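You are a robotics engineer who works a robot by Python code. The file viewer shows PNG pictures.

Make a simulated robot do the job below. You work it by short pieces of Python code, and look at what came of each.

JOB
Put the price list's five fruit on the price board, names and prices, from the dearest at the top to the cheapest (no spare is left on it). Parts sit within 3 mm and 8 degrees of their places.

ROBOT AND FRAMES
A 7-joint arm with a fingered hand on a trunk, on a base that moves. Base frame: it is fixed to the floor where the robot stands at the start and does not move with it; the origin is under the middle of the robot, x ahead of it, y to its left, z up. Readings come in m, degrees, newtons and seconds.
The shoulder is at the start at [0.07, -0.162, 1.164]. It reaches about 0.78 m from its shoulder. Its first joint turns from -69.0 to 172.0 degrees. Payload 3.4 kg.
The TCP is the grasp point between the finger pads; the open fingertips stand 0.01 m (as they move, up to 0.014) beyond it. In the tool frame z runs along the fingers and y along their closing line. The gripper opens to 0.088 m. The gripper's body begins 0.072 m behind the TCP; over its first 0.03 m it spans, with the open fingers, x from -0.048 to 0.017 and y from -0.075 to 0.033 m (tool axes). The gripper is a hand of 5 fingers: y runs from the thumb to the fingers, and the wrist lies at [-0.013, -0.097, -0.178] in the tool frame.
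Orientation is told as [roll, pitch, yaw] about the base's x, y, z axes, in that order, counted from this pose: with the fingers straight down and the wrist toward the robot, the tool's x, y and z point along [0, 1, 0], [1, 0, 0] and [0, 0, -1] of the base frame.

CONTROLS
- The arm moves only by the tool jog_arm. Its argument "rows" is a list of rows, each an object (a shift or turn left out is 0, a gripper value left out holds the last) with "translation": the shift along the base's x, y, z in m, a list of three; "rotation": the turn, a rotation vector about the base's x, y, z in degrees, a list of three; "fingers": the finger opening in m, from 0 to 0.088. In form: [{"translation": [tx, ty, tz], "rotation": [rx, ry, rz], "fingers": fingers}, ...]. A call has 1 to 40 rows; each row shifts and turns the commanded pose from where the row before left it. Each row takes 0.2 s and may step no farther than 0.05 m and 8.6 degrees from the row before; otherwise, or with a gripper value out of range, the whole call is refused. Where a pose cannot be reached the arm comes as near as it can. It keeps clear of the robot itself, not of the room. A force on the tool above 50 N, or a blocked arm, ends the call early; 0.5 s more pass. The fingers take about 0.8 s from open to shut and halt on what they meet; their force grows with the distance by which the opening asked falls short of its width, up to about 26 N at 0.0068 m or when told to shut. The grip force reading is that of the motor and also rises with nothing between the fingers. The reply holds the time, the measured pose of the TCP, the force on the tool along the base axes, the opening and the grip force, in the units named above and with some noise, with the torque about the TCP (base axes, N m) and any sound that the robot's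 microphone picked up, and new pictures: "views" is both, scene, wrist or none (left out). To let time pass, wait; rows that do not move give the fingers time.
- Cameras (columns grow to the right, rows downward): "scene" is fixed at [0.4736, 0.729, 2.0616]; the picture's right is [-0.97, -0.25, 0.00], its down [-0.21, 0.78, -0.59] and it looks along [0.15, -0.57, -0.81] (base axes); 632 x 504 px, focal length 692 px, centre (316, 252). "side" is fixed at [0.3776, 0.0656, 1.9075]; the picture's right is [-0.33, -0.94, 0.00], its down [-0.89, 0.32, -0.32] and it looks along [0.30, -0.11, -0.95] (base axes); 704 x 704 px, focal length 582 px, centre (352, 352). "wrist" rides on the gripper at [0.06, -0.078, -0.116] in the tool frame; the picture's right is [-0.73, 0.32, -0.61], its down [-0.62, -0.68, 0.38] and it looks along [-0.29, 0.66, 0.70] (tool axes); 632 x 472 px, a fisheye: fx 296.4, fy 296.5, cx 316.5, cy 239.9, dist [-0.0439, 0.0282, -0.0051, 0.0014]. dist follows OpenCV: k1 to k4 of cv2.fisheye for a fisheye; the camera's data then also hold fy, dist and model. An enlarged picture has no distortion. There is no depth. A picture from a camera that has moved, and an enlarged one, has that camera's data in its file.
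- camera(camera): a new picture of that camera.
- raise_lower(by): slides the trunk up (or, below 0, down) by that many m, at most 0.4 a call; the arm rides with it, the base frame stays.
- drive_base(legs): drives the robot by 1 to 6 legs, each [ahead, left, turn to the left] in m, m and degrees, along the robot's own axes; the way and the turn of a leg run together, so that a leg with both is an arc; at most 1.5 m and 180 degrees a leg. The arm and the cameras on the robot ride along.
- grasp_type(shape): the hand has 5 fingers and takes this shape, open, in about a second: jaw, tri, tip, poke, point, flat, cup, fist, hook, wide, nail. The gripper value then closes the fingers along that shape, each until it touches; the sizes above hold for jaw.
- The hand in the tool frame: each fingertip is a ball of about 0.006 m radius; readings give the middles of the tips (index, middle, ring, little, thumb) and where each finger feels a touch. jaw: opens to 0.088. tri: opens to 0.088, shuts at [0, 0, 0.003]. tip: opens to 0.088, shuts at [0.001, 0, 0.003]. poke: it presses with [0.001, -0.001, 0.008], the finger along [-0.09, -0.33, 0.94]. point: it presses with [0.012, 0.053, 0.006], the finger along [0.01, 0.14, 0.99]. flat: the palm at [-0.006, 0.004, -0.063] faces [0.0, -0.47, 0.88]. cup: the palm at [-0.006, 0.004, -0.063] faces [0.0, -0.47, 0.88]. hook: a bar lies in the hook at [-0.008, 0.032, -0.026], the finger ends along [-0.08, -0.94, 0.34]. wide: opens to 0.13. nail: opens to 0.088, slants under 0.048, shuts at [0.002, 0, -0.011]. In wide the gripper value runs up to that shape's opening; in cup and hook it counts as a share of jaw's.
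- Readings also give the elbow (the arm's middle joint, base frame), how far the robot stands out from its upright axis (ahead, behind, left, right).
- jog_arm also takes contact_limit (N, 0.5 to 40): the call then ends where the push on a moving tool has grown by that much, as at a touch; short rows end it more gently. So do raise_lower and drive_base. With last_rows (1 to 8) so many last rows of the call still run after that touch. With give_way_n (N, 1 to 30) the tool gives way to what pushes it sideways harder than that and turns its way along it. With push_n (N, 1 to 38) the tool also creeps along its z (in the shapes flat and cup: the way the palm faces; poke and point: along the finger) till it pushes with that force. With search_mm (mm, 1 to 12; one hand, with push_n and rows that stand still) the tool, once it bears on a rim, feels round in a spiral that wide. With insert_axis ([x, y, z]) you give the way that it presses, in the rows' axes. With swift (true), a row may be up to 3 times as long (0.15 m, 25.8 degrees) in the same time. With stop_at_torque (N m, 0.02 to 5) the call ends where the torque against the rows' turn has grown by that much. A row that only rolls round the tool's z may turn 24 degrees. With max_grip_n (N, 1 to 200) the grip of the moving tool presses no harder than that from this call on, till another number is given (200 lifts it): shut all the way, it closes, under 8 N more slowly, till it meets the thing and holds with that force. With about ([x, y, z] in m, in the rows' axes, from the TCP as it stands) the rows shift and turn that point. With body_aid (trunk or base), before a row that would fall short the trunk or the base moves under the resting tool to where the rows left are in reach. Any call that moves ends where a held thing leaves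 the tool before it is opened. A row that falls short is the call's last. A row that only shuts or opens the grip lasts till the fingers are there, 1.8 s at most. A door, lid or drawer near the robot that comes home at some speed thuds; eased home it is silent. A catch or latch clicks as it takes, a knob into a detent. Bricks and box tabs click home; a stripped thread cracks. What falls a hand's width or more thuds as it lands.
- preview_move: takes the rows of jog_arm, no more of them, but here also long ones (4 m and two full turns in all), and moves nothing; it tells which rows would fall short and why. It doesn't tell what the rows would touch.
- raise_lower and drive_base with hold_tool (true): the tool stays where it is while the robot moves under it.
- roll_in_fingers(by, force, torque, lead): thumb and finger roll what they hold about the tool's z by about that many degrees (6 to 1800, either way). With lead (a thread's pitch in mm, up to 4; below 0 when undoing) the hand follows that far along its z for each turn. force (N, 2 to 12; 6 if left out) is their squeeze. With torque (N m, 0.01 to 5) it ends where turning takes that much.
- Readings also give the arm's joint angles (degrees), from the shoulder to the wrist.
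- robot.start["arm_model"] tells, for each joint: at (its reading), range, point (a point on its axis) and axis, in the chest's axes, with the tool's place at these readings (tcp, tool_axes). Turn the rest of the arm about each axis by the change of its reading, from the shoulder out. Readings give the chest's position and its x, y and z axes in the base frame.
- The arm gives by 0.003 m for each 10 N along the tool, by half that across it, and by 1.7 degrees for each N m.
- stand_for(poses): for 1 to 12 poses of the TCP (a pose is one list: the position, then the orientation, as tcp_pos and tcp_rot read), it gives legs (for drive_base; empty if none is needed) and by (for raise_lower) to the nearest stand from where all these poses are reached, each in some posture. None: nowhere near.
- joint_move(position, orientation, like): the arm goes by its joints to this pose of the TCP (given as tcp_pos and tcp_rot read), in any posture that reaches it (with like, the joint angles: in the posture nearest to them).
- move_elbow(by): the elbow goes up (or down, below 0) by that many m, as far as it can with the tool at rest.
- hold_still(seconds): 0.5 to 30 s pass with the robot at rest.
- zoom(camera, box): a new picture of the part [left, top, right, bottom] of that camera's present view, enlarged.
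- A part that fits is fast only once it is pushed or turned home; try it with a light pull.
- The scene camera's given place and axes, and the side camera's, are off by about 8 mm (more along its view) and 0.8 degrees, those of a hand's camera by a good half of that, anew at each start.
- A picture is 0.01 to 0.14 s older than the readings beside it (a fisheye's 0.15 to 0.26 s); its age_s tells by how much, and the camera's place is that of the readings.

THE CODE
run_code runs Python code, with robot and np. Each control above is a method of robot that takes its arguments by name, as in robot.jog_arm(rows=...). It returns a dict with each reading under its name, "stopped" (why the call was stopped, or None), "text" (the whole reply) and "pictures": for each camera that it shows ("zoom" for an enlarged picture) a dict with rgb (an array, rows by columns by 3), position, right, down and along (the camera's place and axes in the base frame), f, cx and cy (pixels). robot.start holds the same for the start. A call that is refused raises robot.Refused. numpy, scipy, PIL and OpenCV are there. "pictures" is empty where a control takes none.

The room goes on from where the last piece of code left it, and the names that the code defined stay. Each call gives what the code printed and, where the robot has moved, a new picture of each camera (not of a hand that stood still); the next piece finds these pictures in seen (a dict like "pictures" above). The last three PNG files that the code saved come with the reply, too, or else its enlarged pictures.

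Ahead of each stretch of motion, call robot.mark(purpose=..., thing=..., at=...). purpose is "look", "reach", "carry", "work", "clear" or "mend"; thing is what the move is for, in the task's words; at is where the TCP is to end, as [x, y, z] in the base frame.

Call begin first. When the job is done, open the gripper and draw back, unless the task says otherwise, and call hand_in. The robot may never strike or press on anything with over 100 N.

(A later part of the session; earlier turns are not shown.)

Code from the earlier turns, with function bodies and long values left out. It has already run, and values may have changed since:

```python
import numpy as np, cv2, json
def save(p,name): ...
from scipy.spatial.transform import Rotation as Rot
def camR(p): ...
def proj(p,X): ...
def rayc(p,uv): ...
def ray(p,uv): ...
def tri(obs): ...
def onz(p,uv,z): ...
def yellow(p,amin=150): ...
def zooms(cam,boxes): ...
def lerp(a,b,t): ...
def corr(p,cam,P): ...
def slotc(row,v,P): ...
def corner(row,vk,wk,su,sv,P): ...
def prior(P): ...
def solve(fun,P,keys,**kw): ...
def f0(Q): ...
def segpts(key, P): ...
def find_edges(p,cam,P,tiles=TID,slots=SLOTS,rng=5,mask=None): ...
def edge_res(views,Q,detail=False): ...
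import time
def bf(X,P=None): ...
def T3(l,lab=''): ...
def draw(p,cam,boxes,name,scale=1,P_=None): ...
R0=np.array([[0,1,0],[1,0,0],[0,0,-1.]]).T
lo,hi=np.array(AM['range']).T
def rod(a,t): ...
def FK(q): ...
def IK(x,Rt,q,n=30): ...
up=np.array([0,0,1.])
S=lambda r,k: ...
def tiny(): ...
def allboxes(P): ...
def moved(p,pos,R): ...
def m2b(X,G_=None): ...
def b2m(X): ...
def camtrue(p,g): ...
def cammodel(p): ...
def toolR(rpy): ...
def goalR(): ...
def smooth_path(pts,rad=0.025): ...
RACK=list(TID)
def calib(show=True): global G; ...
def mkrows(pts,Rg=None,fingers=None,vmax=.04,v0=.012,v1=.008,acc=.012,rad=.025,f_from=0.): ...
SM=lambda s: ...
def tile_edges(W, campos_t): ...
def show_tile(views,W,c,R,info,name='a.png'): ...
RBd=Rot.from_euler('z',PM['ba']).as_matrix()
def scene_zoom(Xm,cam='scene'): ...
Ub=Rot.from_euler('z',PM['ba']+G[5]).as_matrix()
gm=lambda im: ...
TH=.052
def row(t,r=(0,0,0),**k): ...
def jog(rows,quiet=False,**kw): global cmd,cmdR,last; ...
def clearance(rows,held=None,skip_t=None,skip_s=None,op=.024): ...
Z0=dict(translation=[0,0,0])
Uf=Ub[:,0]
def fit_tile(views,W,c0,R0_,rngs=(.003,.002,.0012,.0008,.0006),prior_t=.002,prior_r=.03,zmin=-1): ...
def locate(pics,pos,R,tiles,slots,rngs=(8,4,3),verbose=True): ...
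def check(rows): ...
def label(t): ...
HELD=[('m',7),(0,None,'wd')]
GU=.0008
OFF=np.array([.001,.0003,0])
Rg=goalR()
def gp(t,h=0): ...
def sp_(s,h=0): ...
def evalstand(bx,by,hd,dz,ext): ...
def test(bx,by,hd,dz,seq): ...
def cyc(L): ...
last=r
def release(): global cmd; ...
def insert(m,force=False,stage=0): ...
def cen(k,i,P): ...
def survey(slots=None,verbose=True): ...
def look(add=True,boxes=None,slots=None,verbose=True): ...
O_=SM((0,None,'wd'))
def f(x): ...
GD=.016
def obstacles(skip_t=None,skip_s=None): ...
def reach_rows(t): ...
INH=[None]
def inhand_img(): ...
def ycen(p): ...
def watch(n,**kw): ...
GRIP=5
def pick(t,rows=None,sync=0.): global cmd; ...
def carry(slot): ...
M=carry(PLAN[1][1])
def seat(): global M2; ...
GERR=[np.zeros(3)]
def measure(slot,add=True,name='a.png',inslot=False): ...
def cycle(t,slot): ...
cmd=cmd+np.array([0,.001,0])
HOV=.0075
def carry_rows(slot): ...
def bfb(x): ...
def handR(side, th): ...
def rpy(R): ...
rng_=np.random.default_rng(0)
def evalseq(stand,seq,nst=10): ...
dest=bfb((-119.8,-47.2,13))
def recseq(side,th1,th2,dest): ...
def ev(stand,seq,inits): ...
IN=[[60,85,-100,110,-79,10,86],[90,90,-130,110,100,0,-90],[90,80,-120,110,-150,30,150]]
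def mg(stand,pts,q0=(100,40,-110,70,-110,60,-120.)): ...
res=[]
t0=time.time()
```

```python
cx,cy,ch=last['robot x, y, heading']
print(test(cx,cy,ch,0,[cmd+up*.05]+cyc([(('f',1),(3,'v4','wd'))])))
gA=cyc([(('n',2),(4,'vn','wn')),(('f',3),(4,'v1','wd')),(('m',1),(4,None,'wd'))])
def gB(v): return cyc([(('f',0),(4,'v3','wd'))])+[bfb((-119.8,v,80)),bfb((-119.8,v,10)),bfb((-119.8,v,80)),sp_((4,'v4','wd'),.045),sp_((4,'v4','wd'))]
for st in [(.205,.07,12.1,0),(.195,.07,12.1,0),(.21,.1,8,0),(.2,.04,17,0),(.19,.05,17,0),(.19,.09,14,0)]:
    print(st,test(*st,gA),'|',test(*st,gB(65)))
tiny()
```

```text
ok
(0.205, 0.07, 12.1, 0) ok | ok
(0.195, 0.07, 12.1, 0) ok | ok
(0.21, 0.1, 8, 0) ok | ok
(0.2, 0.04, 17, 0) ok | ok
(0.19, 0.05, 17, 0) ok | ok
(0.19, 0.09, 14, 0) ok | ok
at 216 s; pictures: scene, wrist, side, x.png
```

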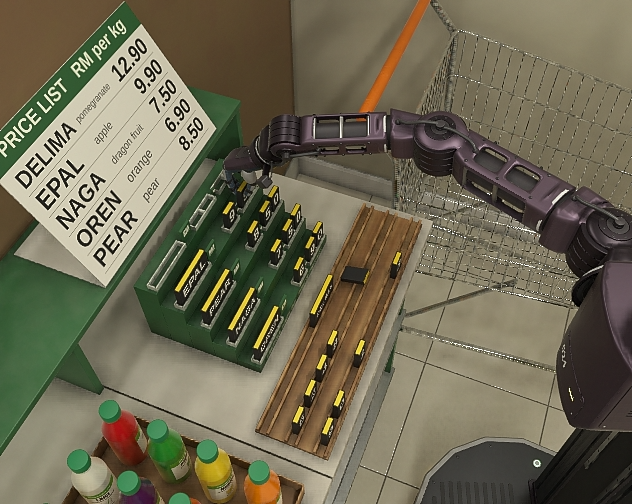

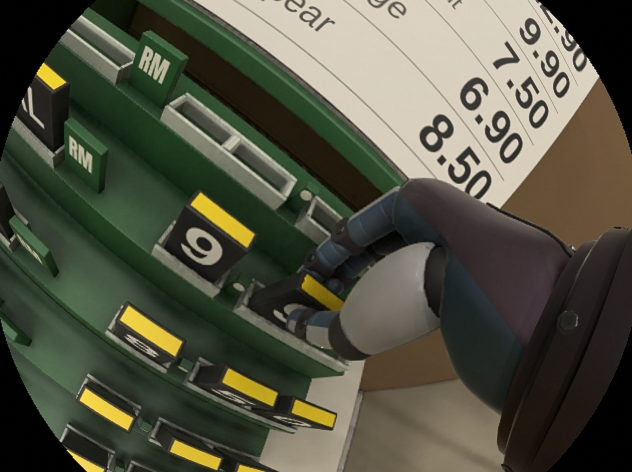

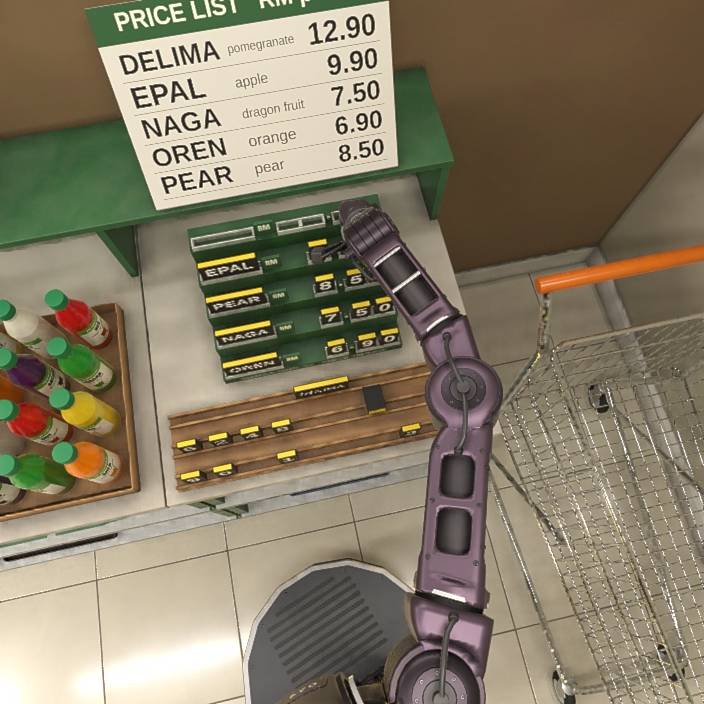

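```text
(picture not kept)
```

```python
release()
t=('f',1);g=gp(t)+Uf*GU
a=cmd+up*.053;c=g+up*.07;b=a+(c-a)*[1,1,0]/np.linalg.norm((c-a)[:2])*.03-Uf*.025
rows=mkrows([a,b,c],goalR(),vmax=.04,v0=.01,v1=.008,acc=.007,rad=.024);cl=clearance(rows);print(cl);check(rows)
assert all(c_[0]>6 or (c_[2]<=2 and c_[0]>1) for c_ in cl)
robot.mark(purpose='reach',thing=label(t),at=list(map(float,g)))
jog(rows);survey()
cx,cy,ch=last['robot x, y, heading'];dv=Rot.from_euler('z',-ch,degrees=True).apply([.2-cx,.07-cy,0]);print(dv)
r=robot.drive_base(legs=[[float(dv[0]),float(dv[1]),0]],hold_tool=True);last=r;print(r['text'],cmd)
```

```text
t 217.5 pos [0.8618, -0.1002, 1.0213] err [-2.1 -1.5  0.4] rot [0.2, -1.5, -10.2] F [0.16, -0.05, 0.08] w 0.0227 g 0.1 stop  []
[(np.float64(4.7), ('tile', (3, 'v3', 'wd')), 1, 6), (np.float64(5.0), ('frame', (4, 'v3', 'wd')), 0, 2), (np.float64(10.5), ('frame', (4, 'v4', 'wd')), 0, 3)]
t 221.4 pos [0.5808, 0.2312, 0.9651] err [-1.   1.1  0.7] rot [0.0, 0.4, -7.1] F [0.1, -0.6, 0.3] w 0.0226 g 0.1 stop  []
 survey (3, 'v3') digit tile 9 top off mm [-0.5  0.  -0.1] yaw 0.0 edges [4, 4]
[ 0.05072996 -0.1202045   0.        ]
t: 224.6
tcp_pos: [0.5808, 0.2294, 0.9643]
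tcp_rot: [0.0, 0.5, -6.9]
ft_force: [-0.3, -1.5, 0.2]
torque: [-0.02, -0.01, 0.0]
gripper_width: 0.0226
grip_force: 0.1
shape: tri
fingertips: [[0.0071, 0.0179, 0.0038], [-0.0069, 0.0184, 0.0027], [-0.0213, -0.0055, -0.0457], [-0.0301, -0.0069, -0.0518], [-0.0001, -0.019, 0.0032]]
joint angles: [105.6, -5.5, -122.6, 113.4, -114.1, 80.8, -36.5]
elbow: [0.5794, 0.0405, 1.3019]
trunk travel left (down, up): [-0.72, 0.22]
robot x, y, heading: [0.1998, 0.0693, 12.4]
stands out: [0.453, 0.261, 0.261, 0.261]
chest position: [0.201, 0.0685, 1.234]
chest axes: [[0.9771, 0.2129, -0.0012], [-0.2129, 0.9771, 0.0008], [0.0014, -0.0005, 1.0]] [0.58179351 0.23005866 0.96444007]
at 225 s; pictures: scene, wrist, side, 859_zoom.png, 860_zoom.png
```

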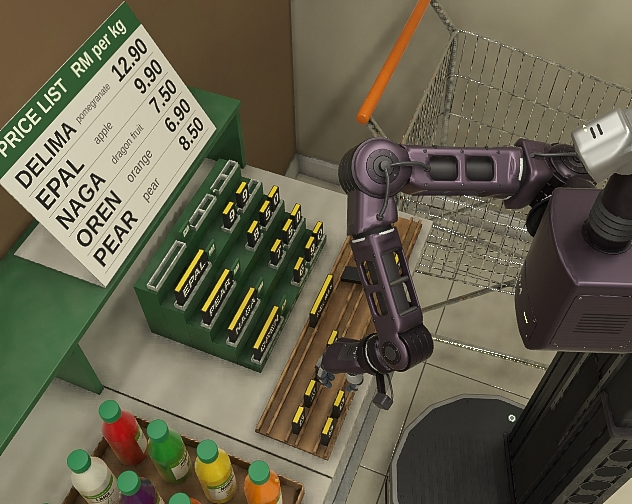

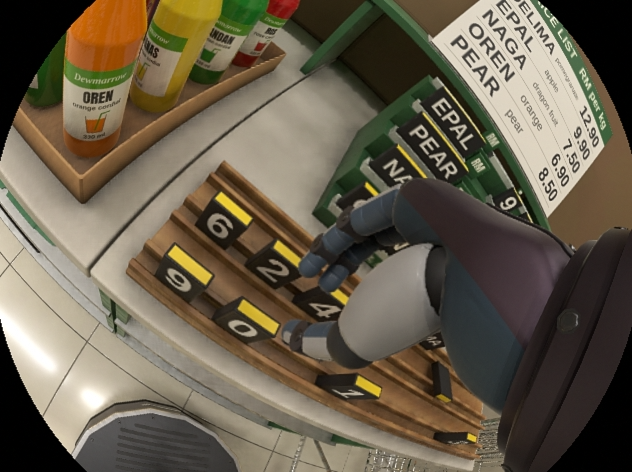

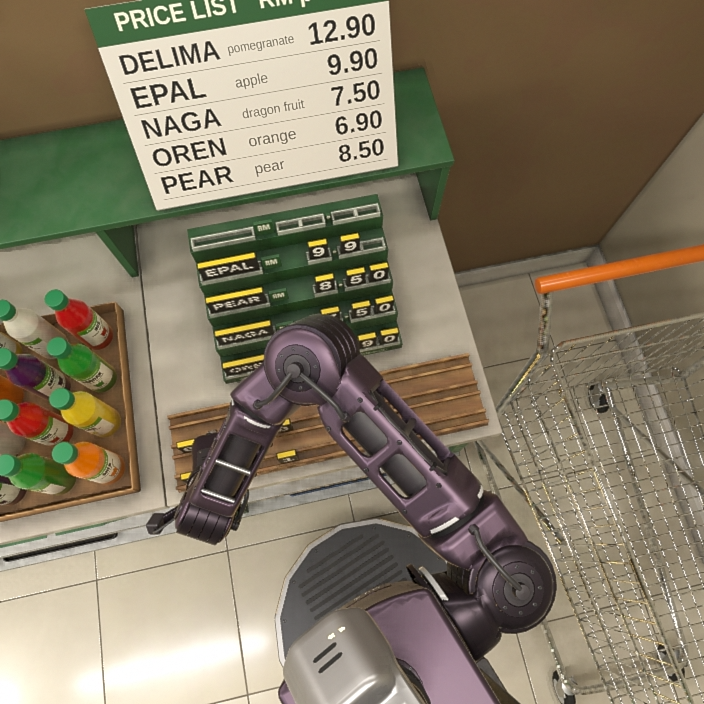

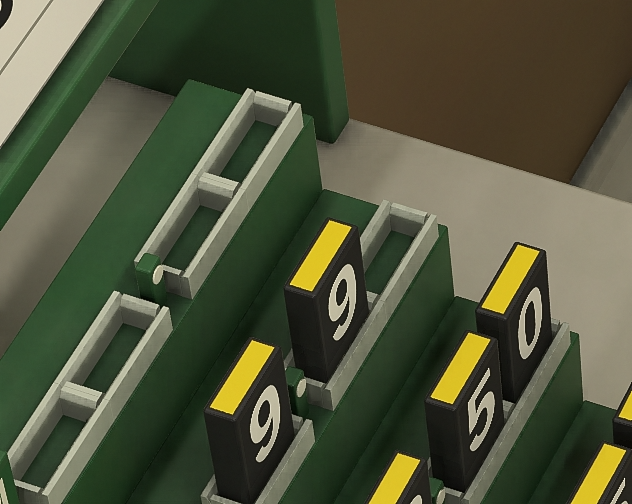

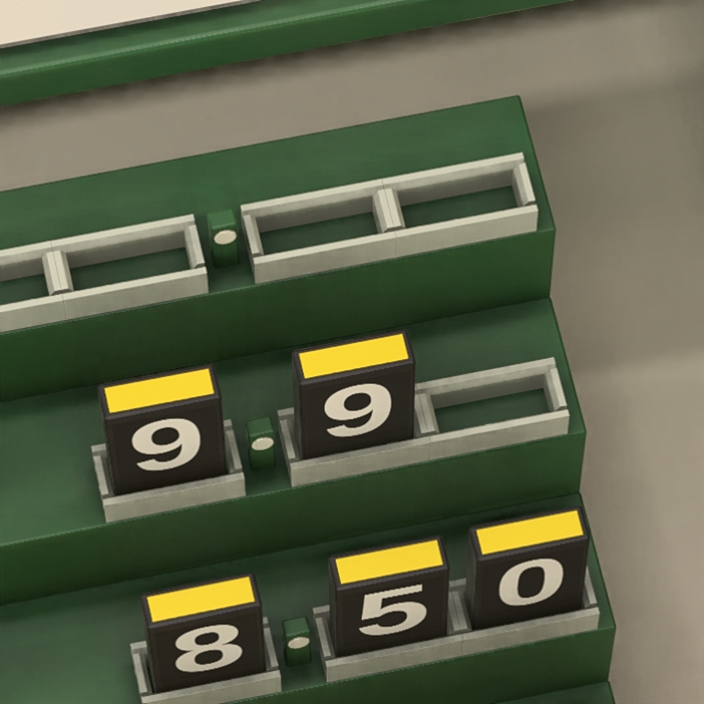

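```python
cmd=(cmd+np.array(last['tcp_pos']))/2;cmdR=toolR(last['tcp_rot'])
slot=(3,'v4','wd');g=gp(t)+Uf*GU
pick(t,mkrows([g],goalR(),v0=.01,v1=.003,acc=.007),sync=.5);GERR[0]=last['tcp_pos']-gp(t)
def carry_rows(slot):
    hov=m2b(SM(slot))+up*(HOV+TH-GD)+Ub@OFF
    a=cmd+up*.075;c=hov+up*.024
    for back,hi_ in((.035,.006),(.045,.012),(.06,.02),(.07,.03),(.08,.045)):
        b=c-Uf*back+up*hi_;b[2]=max(b[2],a[2]);c2=c.copy();c2[2]=max(c[2],b[2]-.012)
        rows=mkrows([a,b,c2,hov],goalR(),vmax=.04,v0=.008,v1=.002,acc=.0055,rad=.024)+[Z0]*3
        cl=clearance(rows[:-7],held=.1 if slot[1]=='vn' else .034,skip_s=slot)
        if all(x[0]>10 or x[2]<=3 or (x[0]>5.5 and x[2]>=len(rows)-10) for x in cl): break
    return hov,rows
M=carry(slot);assert sum(M[2]['n'])>140;M2=insert(M)
```

```text
digit tile 0 6 [(13.9, ('m', 1), 6, 4), (27.4, ('f', 0), 6, 0), (29.5, ('m', 0), 6, 4)]
t 226.9 pos [0.5823, 0.2294, 0.8938] err [ 0.5 -0.7 -0.6] rot [0.1, 0.1, -7.0] F [-0.1, -0.5, 0.0] w 0.0226 g 0.0 stop  []
t 228.1 pos [0.584, 0.2294, 0.8944] err [ 2.2 -0.7 -0. ] rot [0.1, 0.0, -7.0] F [0.41, 0.06, 0.4] w 0.0026 g 4.9 stop  []
touch [[0.0074, 0.0017, 0.0049], [-0.0075, 0.0026, 0.0024], None, None, [-0.0005, -0.0107, 0.0028]] tips [[0.0082, 0.0053, 0.0037], [-0.0069, 0.0076, 0.0036], [-0.0003, -0.0138, 0.004]] q [95.0, -7.6, -128.5, 107.2, -123.3, 80.3, -33.9] elbow [0.5857, 0.0541, 1.2401]
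Traceback (most recent call last):
  File "code68", line 4, in <module>
    pick(t,mkrows([g],goalR(),v0=.01,v1=.003,acc=.007),sync=.5);GERR[0]=last['tcp_pos']-gp(t)
    ~~~~^^^^^^^^^^^^^^^^^^^^^^^^^^^^^^^^^^^^^^^^^^^^^^^^^^^^^^^
  File "code54", line 19, in pick
    assert .003<r['gripper_width']<.012 and all(r['touch'][i] is not None for i in(0,1,4))
           ^^^^^^^^^^^^^^^^^^^^^^^^^^^^^^^^^^^^^^^^^^^^^^^^^^^^^^^^^^^^^^^^^^^^^^^^^^^^^^^
AssertionError
at 228 s; pictures: scene, wrist, side
```

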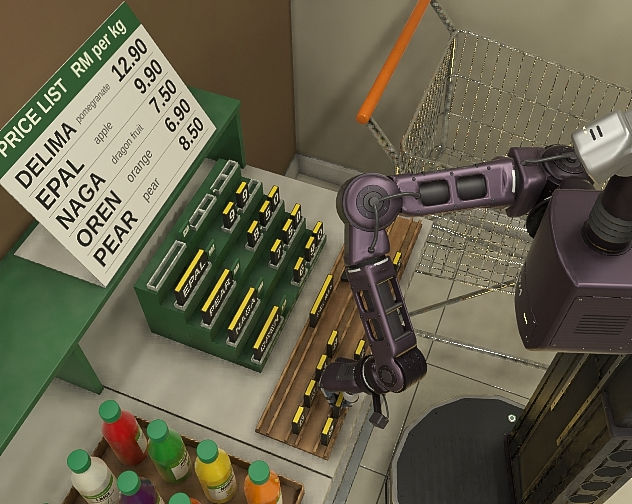

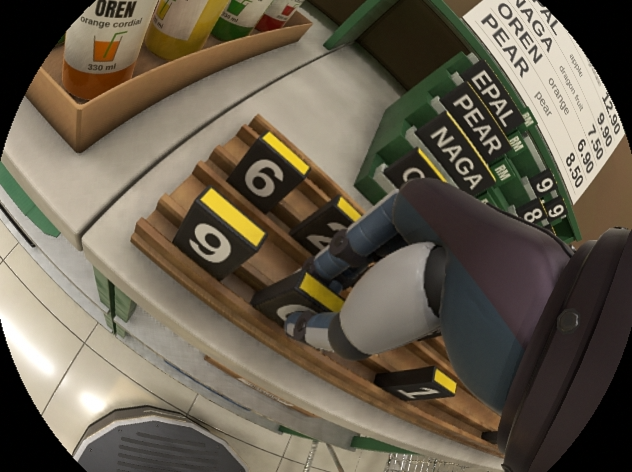

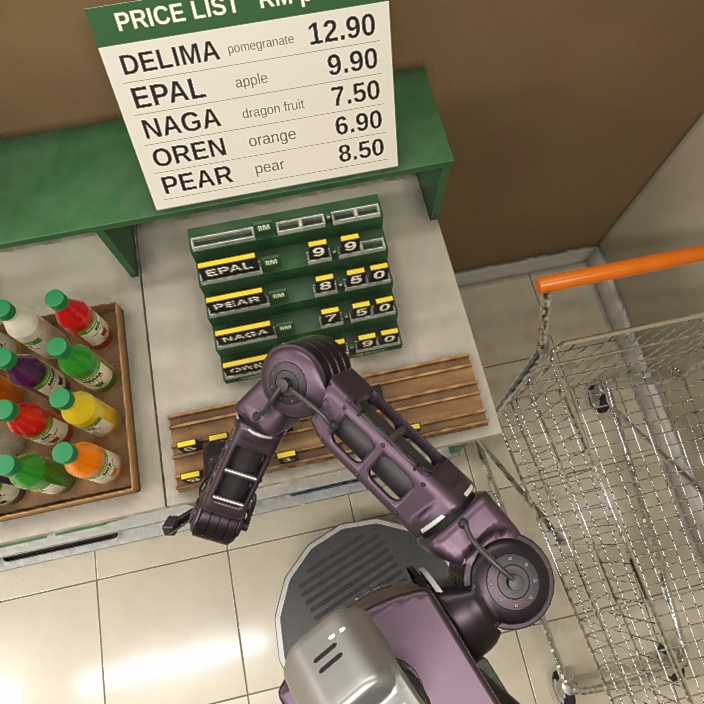

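```python
def pick(t,rows=None,sync=0.):
    global cmd
    g=gp(t)+Uf*GU
    if rows is None: g,rows=reach_rows(t)
    cl=clearance(rows,skip_t=t);print(label(t),len(rows),[(float(c[0]),)+c[1:] for c in cl])
    assert all(c[0]>6 or (c[2]<=2 and c[0]>1) or (c[1]=='fallen' and c[0]>0) for c in cl);check(rows)
    robot.mark(purpose='reach',thing=label(t),at=list(map(float,g)))
    r=jog(rows);assert not r['stopped'] and np.linalg.norm(r['tcp_pos']-g)<.005
    F=GRIP+(1 if t[0]=='n' else 0)
    r=jog([dict(fingers=0.)],max_grip_n=F)
    for k in range(4):
        if F*.8<r['grip_force']<F*1.3 and 'touch' in r and all(r['touch'][i] is not None for i in(0,1,4)): break
        r=jog([Z0,Z0])
    print('touch',r['touch'],'tips',[r['fingertips'][i] for i in(0,1,4)],'q',r['joint angles'],'elbow',r['elbow'])
    cmd=cmd+(r['tcp_pos']-cmd)*sync
    RACK.remove(t);HELD[:]=[t,None];INH[0]=None
    assert r['fingertips'][0][1]-r['fingertips'][4][1]>.016 and all(r['touch'][i] is not None for i in(0,1,4))
GERR[0]=last['tcp_pos']-gp(t)
def carry_rows(slot):
    hov=m2b(SM(slot))+up*(HOV+TH-GD)+Ub@OFF
    a=cmd+up*.075;c=hov+up*.024
    for back,hi_ in((.035,.006),(.045,.012),(.06,.02),(.07,.03),(.08,.045)):
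        b=c-Uf*back+up*hi_;b[2]=max(b[2],a[2]);c2=c.copy();c2[2]=max(c[2],b[2]-.012)
        rows=mkrows([a,b,c2,hov],goalR(),vmax=.04,v0=.008,v1=.002,acc=.0055,rad=.024)+[Z0]*3
        cl=clearance(rows[:-7],held=.1 if slot[1]=='vn' else .034,skip_s=slot)
        if all(x[0]>10 or x[2]<=3 or (x[0]>5.5 and x[2]>=len(rows)-10) for x in cl): break
    print('back',back)
    return hov,rows
M=carry(slot);assert sum(M[2]['n'])>140;M2=insert(M)
```

```text
back 0.035
24 [(6.2, ('tile', (3, 'v3', 'wd')), 17, 23), (8.3, ('frame', (3, 'v3', 'wd')), 21, 23), (17.9, ('step', 3), 21, 11)]
t 233.6 pos [0.8562, -0.1407, 1.0355] err [-2.5 -1.4  0.4] rot [-0.2, -0.1, -7.3] F [-0.08, -0.08, 0.02] w 0.0019 g 5.1 stop  []
q [107.2, 55.8, -120.6, 85.1, -111.7, 51.9, -119.9]
locate n 717 med mrad 0.2 shift mm [ 0.5 -0.7  0.1] rot mrad [-0.6  0.3  0.4]
tile bottom vs slot (u,v,z) mm [-1.5 -2.2  6.8] tilt [-2.8 -1.5  4.8] in hand [ 0.7 -0.7 -1. ] n [79, 78] med 0.13
Traceback (most recent call last):
  File "code69", line 30, in <module>
    M=carry(slot);assert sum(M[2]['n'])>140;M2=insert(M)
                                               ~~~~~~^^^
  File "code45", line 10, in insert
    assert force or (sum(info['n'])>90 and min(info['n'])>25 and info['med']<.13 and np.abs(d[:2]).max()<.005 and np.abs(rv).max()<5),'check fit'
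           ^^^^^^^^^^^^^^^^^^^^^^^^^^^^^^^^^^^^^^^^^^^^^^^^^^^^^^^^^^^^^^^^^^^^^^^^^^^^^^^^^^^^^^^^^^^^^^^^^^^^^^^^^^^^^^^^^^^^^^^^^^
AssertionError: check fit
at 234 s; pictures: scene, wrist, side, a.png
```

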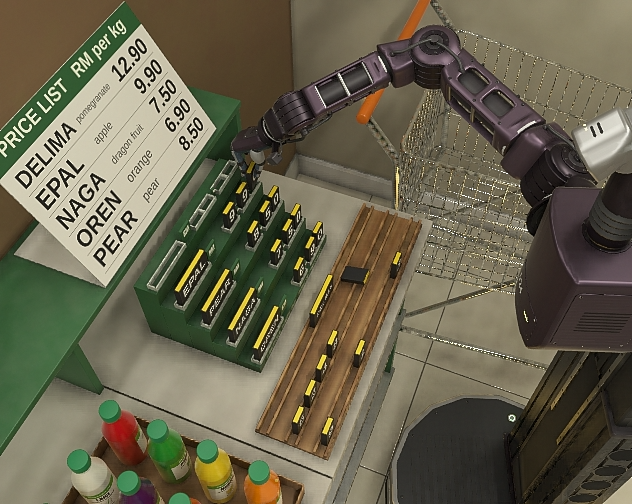

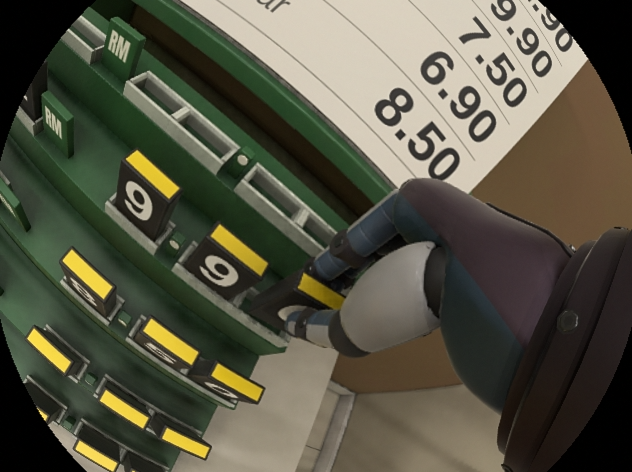

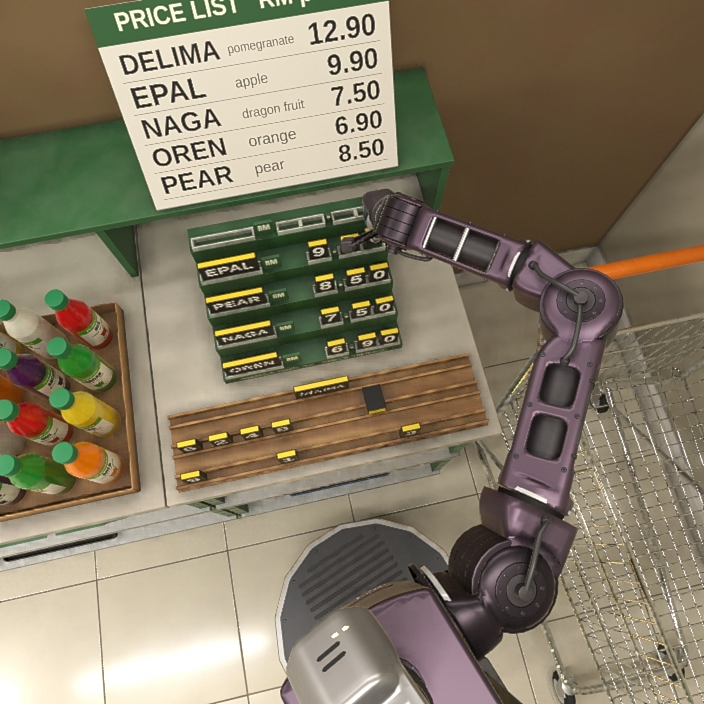

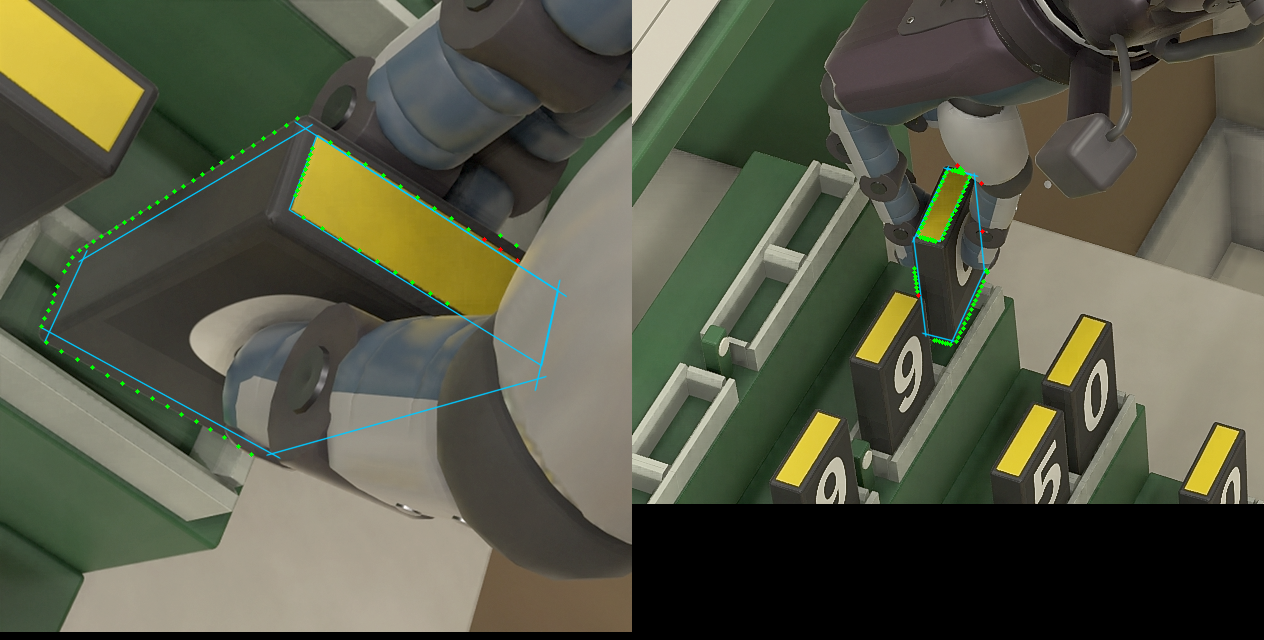

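```python
M2=insert(M,force=True)
```

```text
corr0 [ 1.3 -0.4 -0. ] [ 2.8  1.5 -4.8]
t 234.6 pos [0.8567, -0.1392, 1.0306] err [-3.2  0.6  0.1] rot [2.4, 1.4, -12.0] F [0.13, 0.09, -0.08] w 0.0019 g 5.4 stop  []
locate n 702 med mrad 0.21 shift mm [0.6 1.2 1.4] rot mrad [-0.1  0.6 -0.4]
tile bottom vs slot (u,v,z) mm [-2.8  0.9  2.8] tilt [-0.   0.4  0.7] in hand [-0.  -0.8 -0.2] n [81, 80] med 0.06
corr [ 1.9 -0.9 -0. ] [ 0. -0. -0.] depth 13.9
t 236.3 pos [0.8598, -0.1409, 1.0176] err [-2.   0.   1.1] rot [2.4, 1.4, -11.9] F [-0.4, 0.7, -0.8] w 0.0018 g 5.3 stop  []
locate n 664 med mrad 0.25 shift mm [1.  1.1 0. ] rot mrad [1.  1.  0.5]
tile bottom vs slot (u,v,z) mm [  0.4  -0.7 -10.6] tilt [-0.4  1.5 -0.1] in hand [-0.1 -1.2 -0.7] n [54, 54] med 0.02
at 236 s; pictures: scene, wrist, side, a.png, b.png
```

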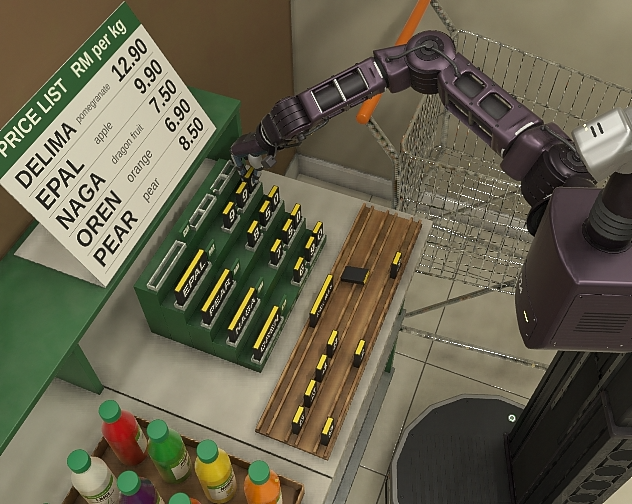

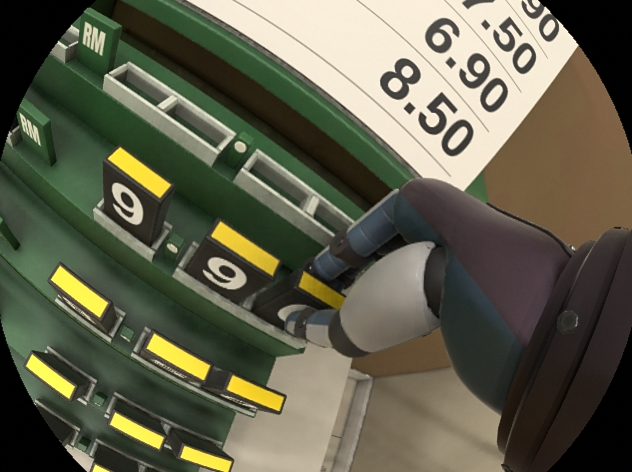

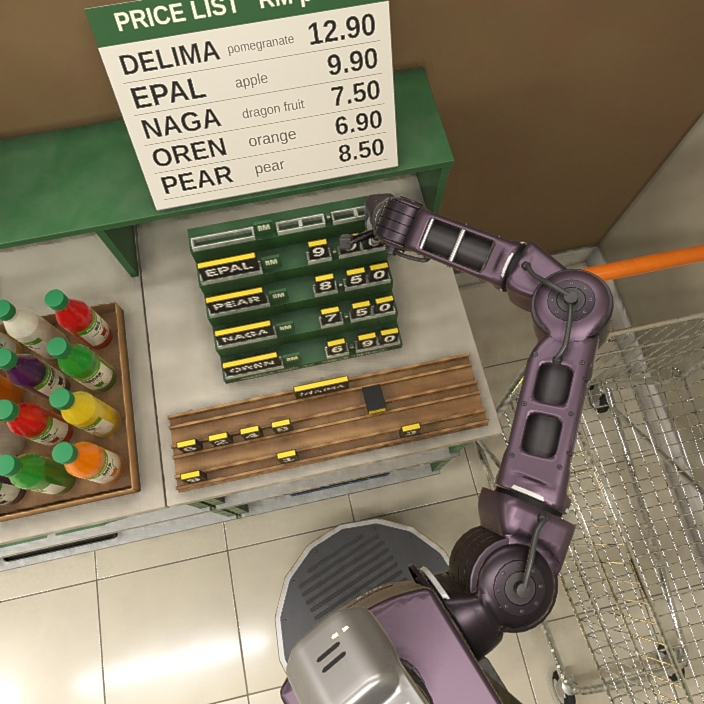

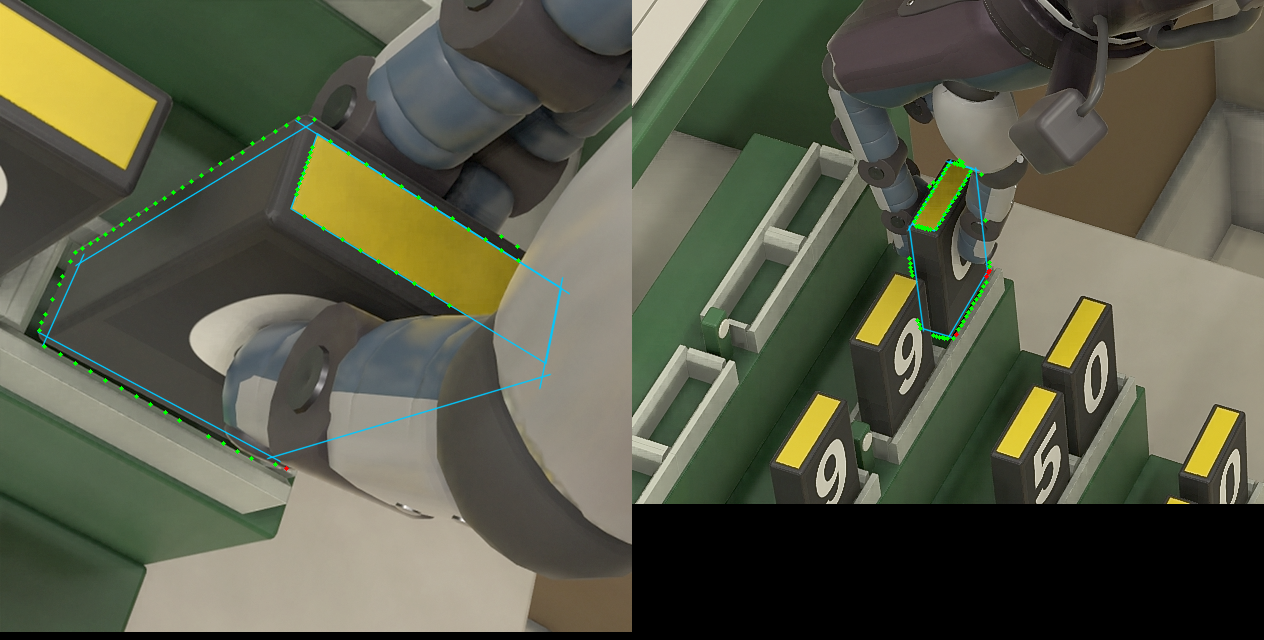

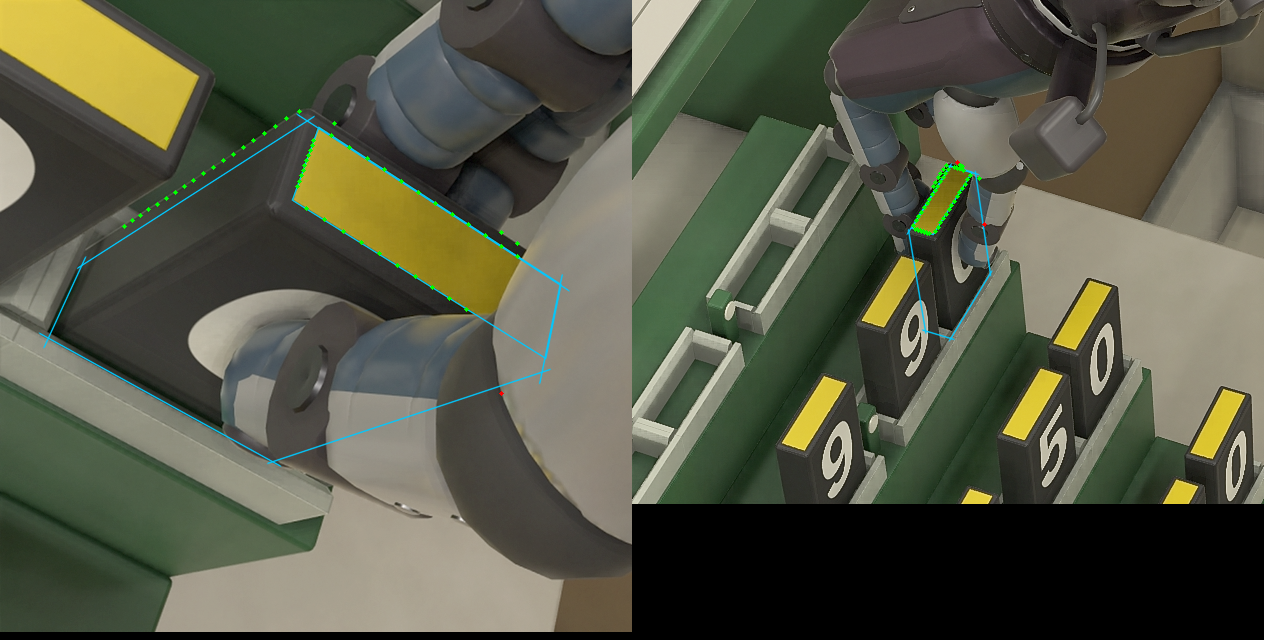

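```python
cmd=cmd+np.array([-.001,0,.0003])
cycle(('n',2),(4,'vn','wn'))
```

```text
t 237.9 pos [0.8586, -0.1417, 1.0187] err [-2.2 -0.8  1.9] rot [2.5, 1.1, -11.9] F [-3.21, 0.37, 0.37] w 0.0223 g 0.0 stop  []
===== name plate DELIMA (4, 'vn', 'wn')
name plate DELIMA 15 [(1.9, ('frame', (4, 'v4', 'wd')), 0, 2), (2.7, ('tile', (3, 'v4', 'wd')), 1, 6), (7.7, ('step', 4), 0, 2)]
t 241.3 pos [0.6676, 0.0218, 0.8941] err [ 0.3 -3.6 -0.3] rot [0.2, 0.0, -7.3] F [0.8, 0.4, 0.0] w 0.0236 g 0.0 stop  []
t 242.4 pos [0.6678, 0.022, 0.8942] err [ 0.5 -3.4 -0.2] rot [0.2, 0.0, -7.3] F [-0.09, -0.14, 0.22] w 0.0061 g 6.4 stop  []
touch [[0.0076, 0.0049, 0.003], [-0.0072, 0.0058, 0.0045], None, None, [-0.0005, -0.0074, 0.003]] tips [[0.0085, 0.0089, 0.0041], [-0.0068, 0.009, 0.0045], [-0.0007, -0.0122, 0.003]] q [90.6, 38.9, -129.0, 122.3, -148.7, 75.1, -55.6] elbow [0.59, -0.1944, 1.2242]
 survey (3, 'v4') digit tile 0 top off mm [ 0.3 -0.3 -0.1] yaw -0.0 edges [4, 4]
back 0.035
20 [(5.9, ('RM', 4), 17, 25), (14.0, ('tile', (3, 'vn', 'wn')), 10, 15), (17.9, ('step', 4), 17, 11)]
t 246.6 pos [0.9391, 0.1075, 1.0683] err [ 1.3 -0.6 -2.9] rot [0.0, -0.1, -7.2] F [0.21, 0.3, -0.22] w 0.0063 g 5.5 stop  []
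q [95.8, 6.7, -109.0, 30.3, -99.0, 59.5, -130.0]
locate n 456 med mrad 0.1 shift mm [ 0.2  0.9 -0.9] rot mrad [-1. -0.  1.]
tile bottom vs slot (u,v,z) mm [-0.7  0.6 -0.3] tilt [-1.4  2.1 -0.8] in hand [-2.1  0.7 -4.8] n [173, 152] med 0.04
corr [ 0.1 -1.7  0. ] [ 1.4 -2.1  0.8] depth 12.4
t 248.2 pos [0.9363, 0.1054, 1.0588] err [-1.3 -1.  -0. ] rot [1.4, -2.3, -6.4] F [0.1, -0.2, 1.5] w 0.0057 g 5.8 stop  []
locate n 368 med mrad 0.1 shift mm [-0.   0.9 -0.2] rot mrad [1.1 0.4 2.1]
tile bottom vs slot (u,v,z) mm [  0.4   0.5 -10.8] tilt [-0.  -0.1  0.2] in hand [ 0.1  2.2 -5.9] n [113, 116] med 0.07
at 248 s; pictures: scene, wrist, side, a.png, b.png
```

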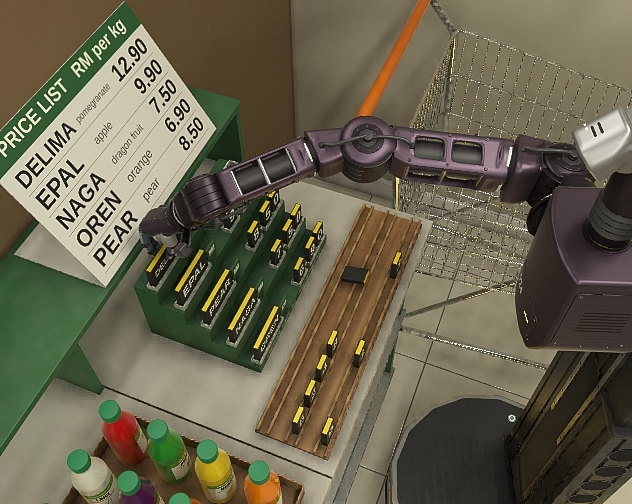

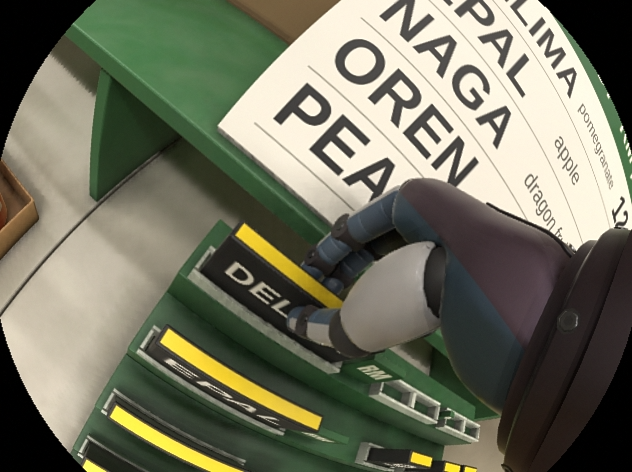

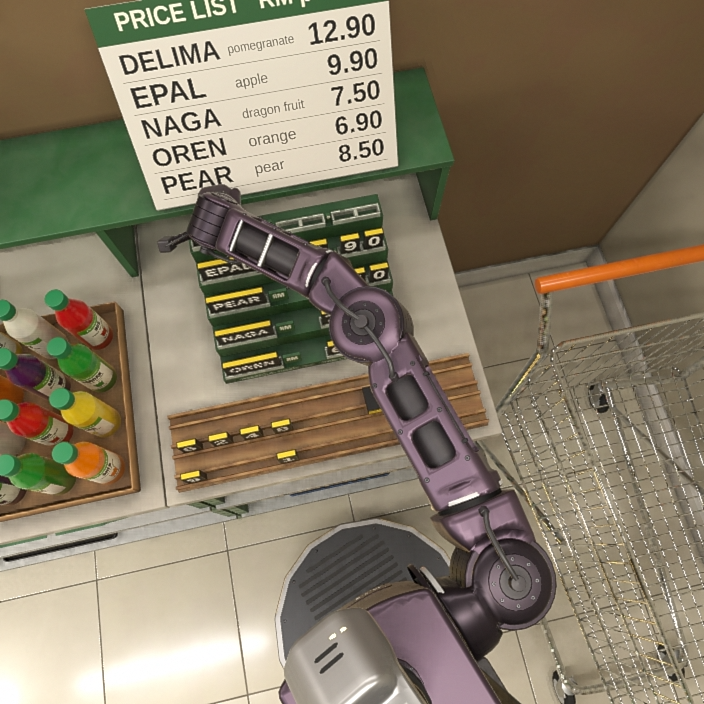

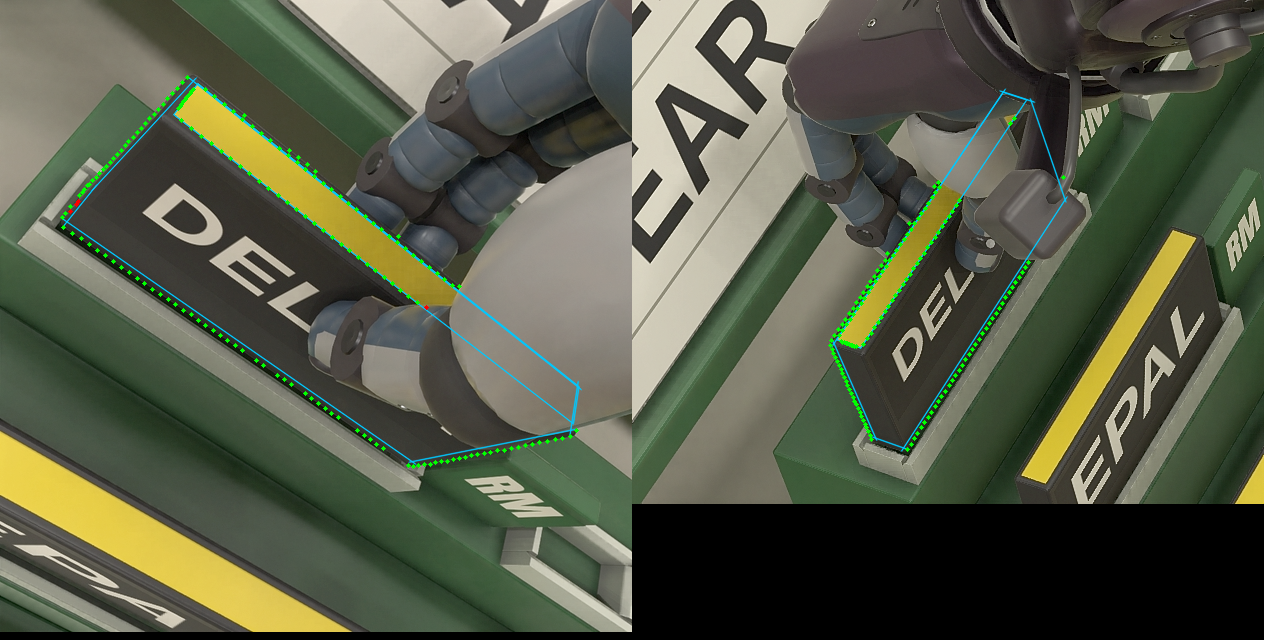

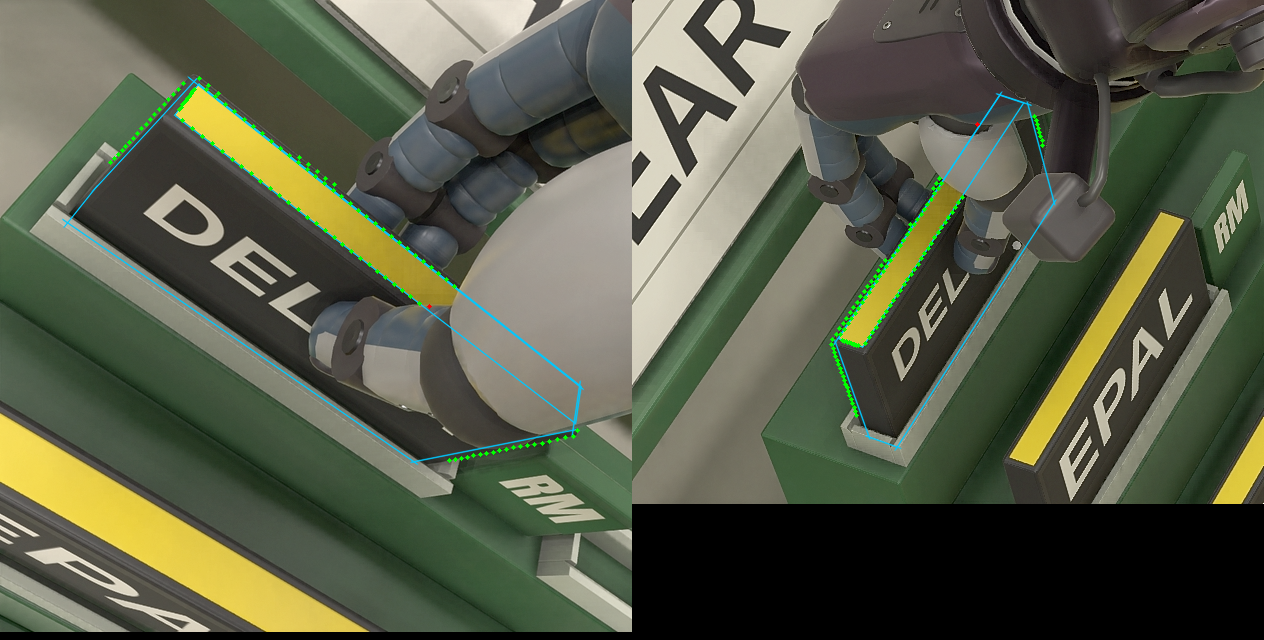

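```python
HOV=.009;cmd=cmd+np.array([0,-.0008,0])
cycle(('f',3),(4,'v1','wd'))
```

```text
t 249.8 pos [0.9377, 0.1061, 1.0583] err [ 0.1  0.5 -0.5] rot [1.4, -2.2, -6.4] F [0.11, -0.28, 0.59] w 0.0243 g 0.1 stop  []
===== digit tile 1 (4, 'v1', 'wd')
digit tile 1 18 [(4.4, ('tile', (4, 'vn', 'wn')), 1, 6), (13.9, ('m', 3), 18, 4), (22.3, ('frame', (4, 'vn', 'wn')), 0, 6)]
t 253.8 pos [0.5695, 0.1208, 0.8938] err [ 1.2 -0.  -0.6] rot [0.2, -0.4, -6.9] F [0.1, -0.3, -0.3] w 0.0243 g 0.1 stop  []
t 255.7 pos [0.5696, 0.1205, 0.8938] err [ 1.3 -0.3 -0.6] rot [0.2, -0.3, -6.9] F [-0.24, -0.07, 0.25] w 0.0072 g 4.6 stop  []
touch [[0.0088, 0.0047, 0.0045], [-0.007, 0.0051, 0.0029], None, None, [-0.0006, -0.0077, 0.0039]] tips [[0.0083, 0.0084, 0.0035], [-0.007, 0.01, 0.0028], [0.0002, -0.0114, 0.0031]] q [99.2, 1.9, -140.6, 128.1, -135.0, 80.4, -19.3] elbow [0.6023, -0.0027, 1.262]
 survey (4, 'vn') name plate DELIMA top off mm [ 0.4  0.5 -0.2] yaw 0.1 edges [4, 4]
back 0.035
22 [(7.0, ('RM', 4), 16, 23), (9.9, ('frame', (4, None, 'wd')), 19, 11), (19.3, ('step', 4), 19, 11)]
t 260.6 pos [0.9234, -0.0056, 1.071] err [-0.2  0.5 -1.7] rot [0.2, -0.3, -6.9] F [-0.03, -0.02, -0.12] w 0.0057 g 4.9 stop  []
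q [104.5, 28.8, -119.4, 59.0, -98.4, 53.6, -123.0]
locate n 636 med mrad 0.14 shift mm [-0.8  1.9  0.3] rot mrad [-2.1  0.   0.9]
tile bottom vs slot (u,v,z) mm [-0.6  0.1  7.2] tilt [-1.5  1.4  1. ] in hand [-0.5 -0.8 -0.1] n [88, 81] med 0.03
corr [ 0.5  0.2 -0. ] [ 0. -0. -0.] depth 19.2
t 262.3 pos [0.923, -0.0047, 1.0525] err [-1.1  1.3 -1. ] rot [0.2, -0.4, -6.9] F [-0.1, 0.4, 0.0] w 0.0044 g 5.2 stop  []
locate n 612 med mrad 0.15 shift mm [-0.6 -0.7  0.8] rot mrad [-1.1  2.   0.8]
tile bottom vs slot (u,v,z) mm [ -0.5   0.1 -10.1] tilt [-1.3  0.1  1.4] in hand [-0.  -1.6  1. ] n [49, 50] med 0.05
at 262 s; pictures: scene, wrist, side, a.png, b.png
```

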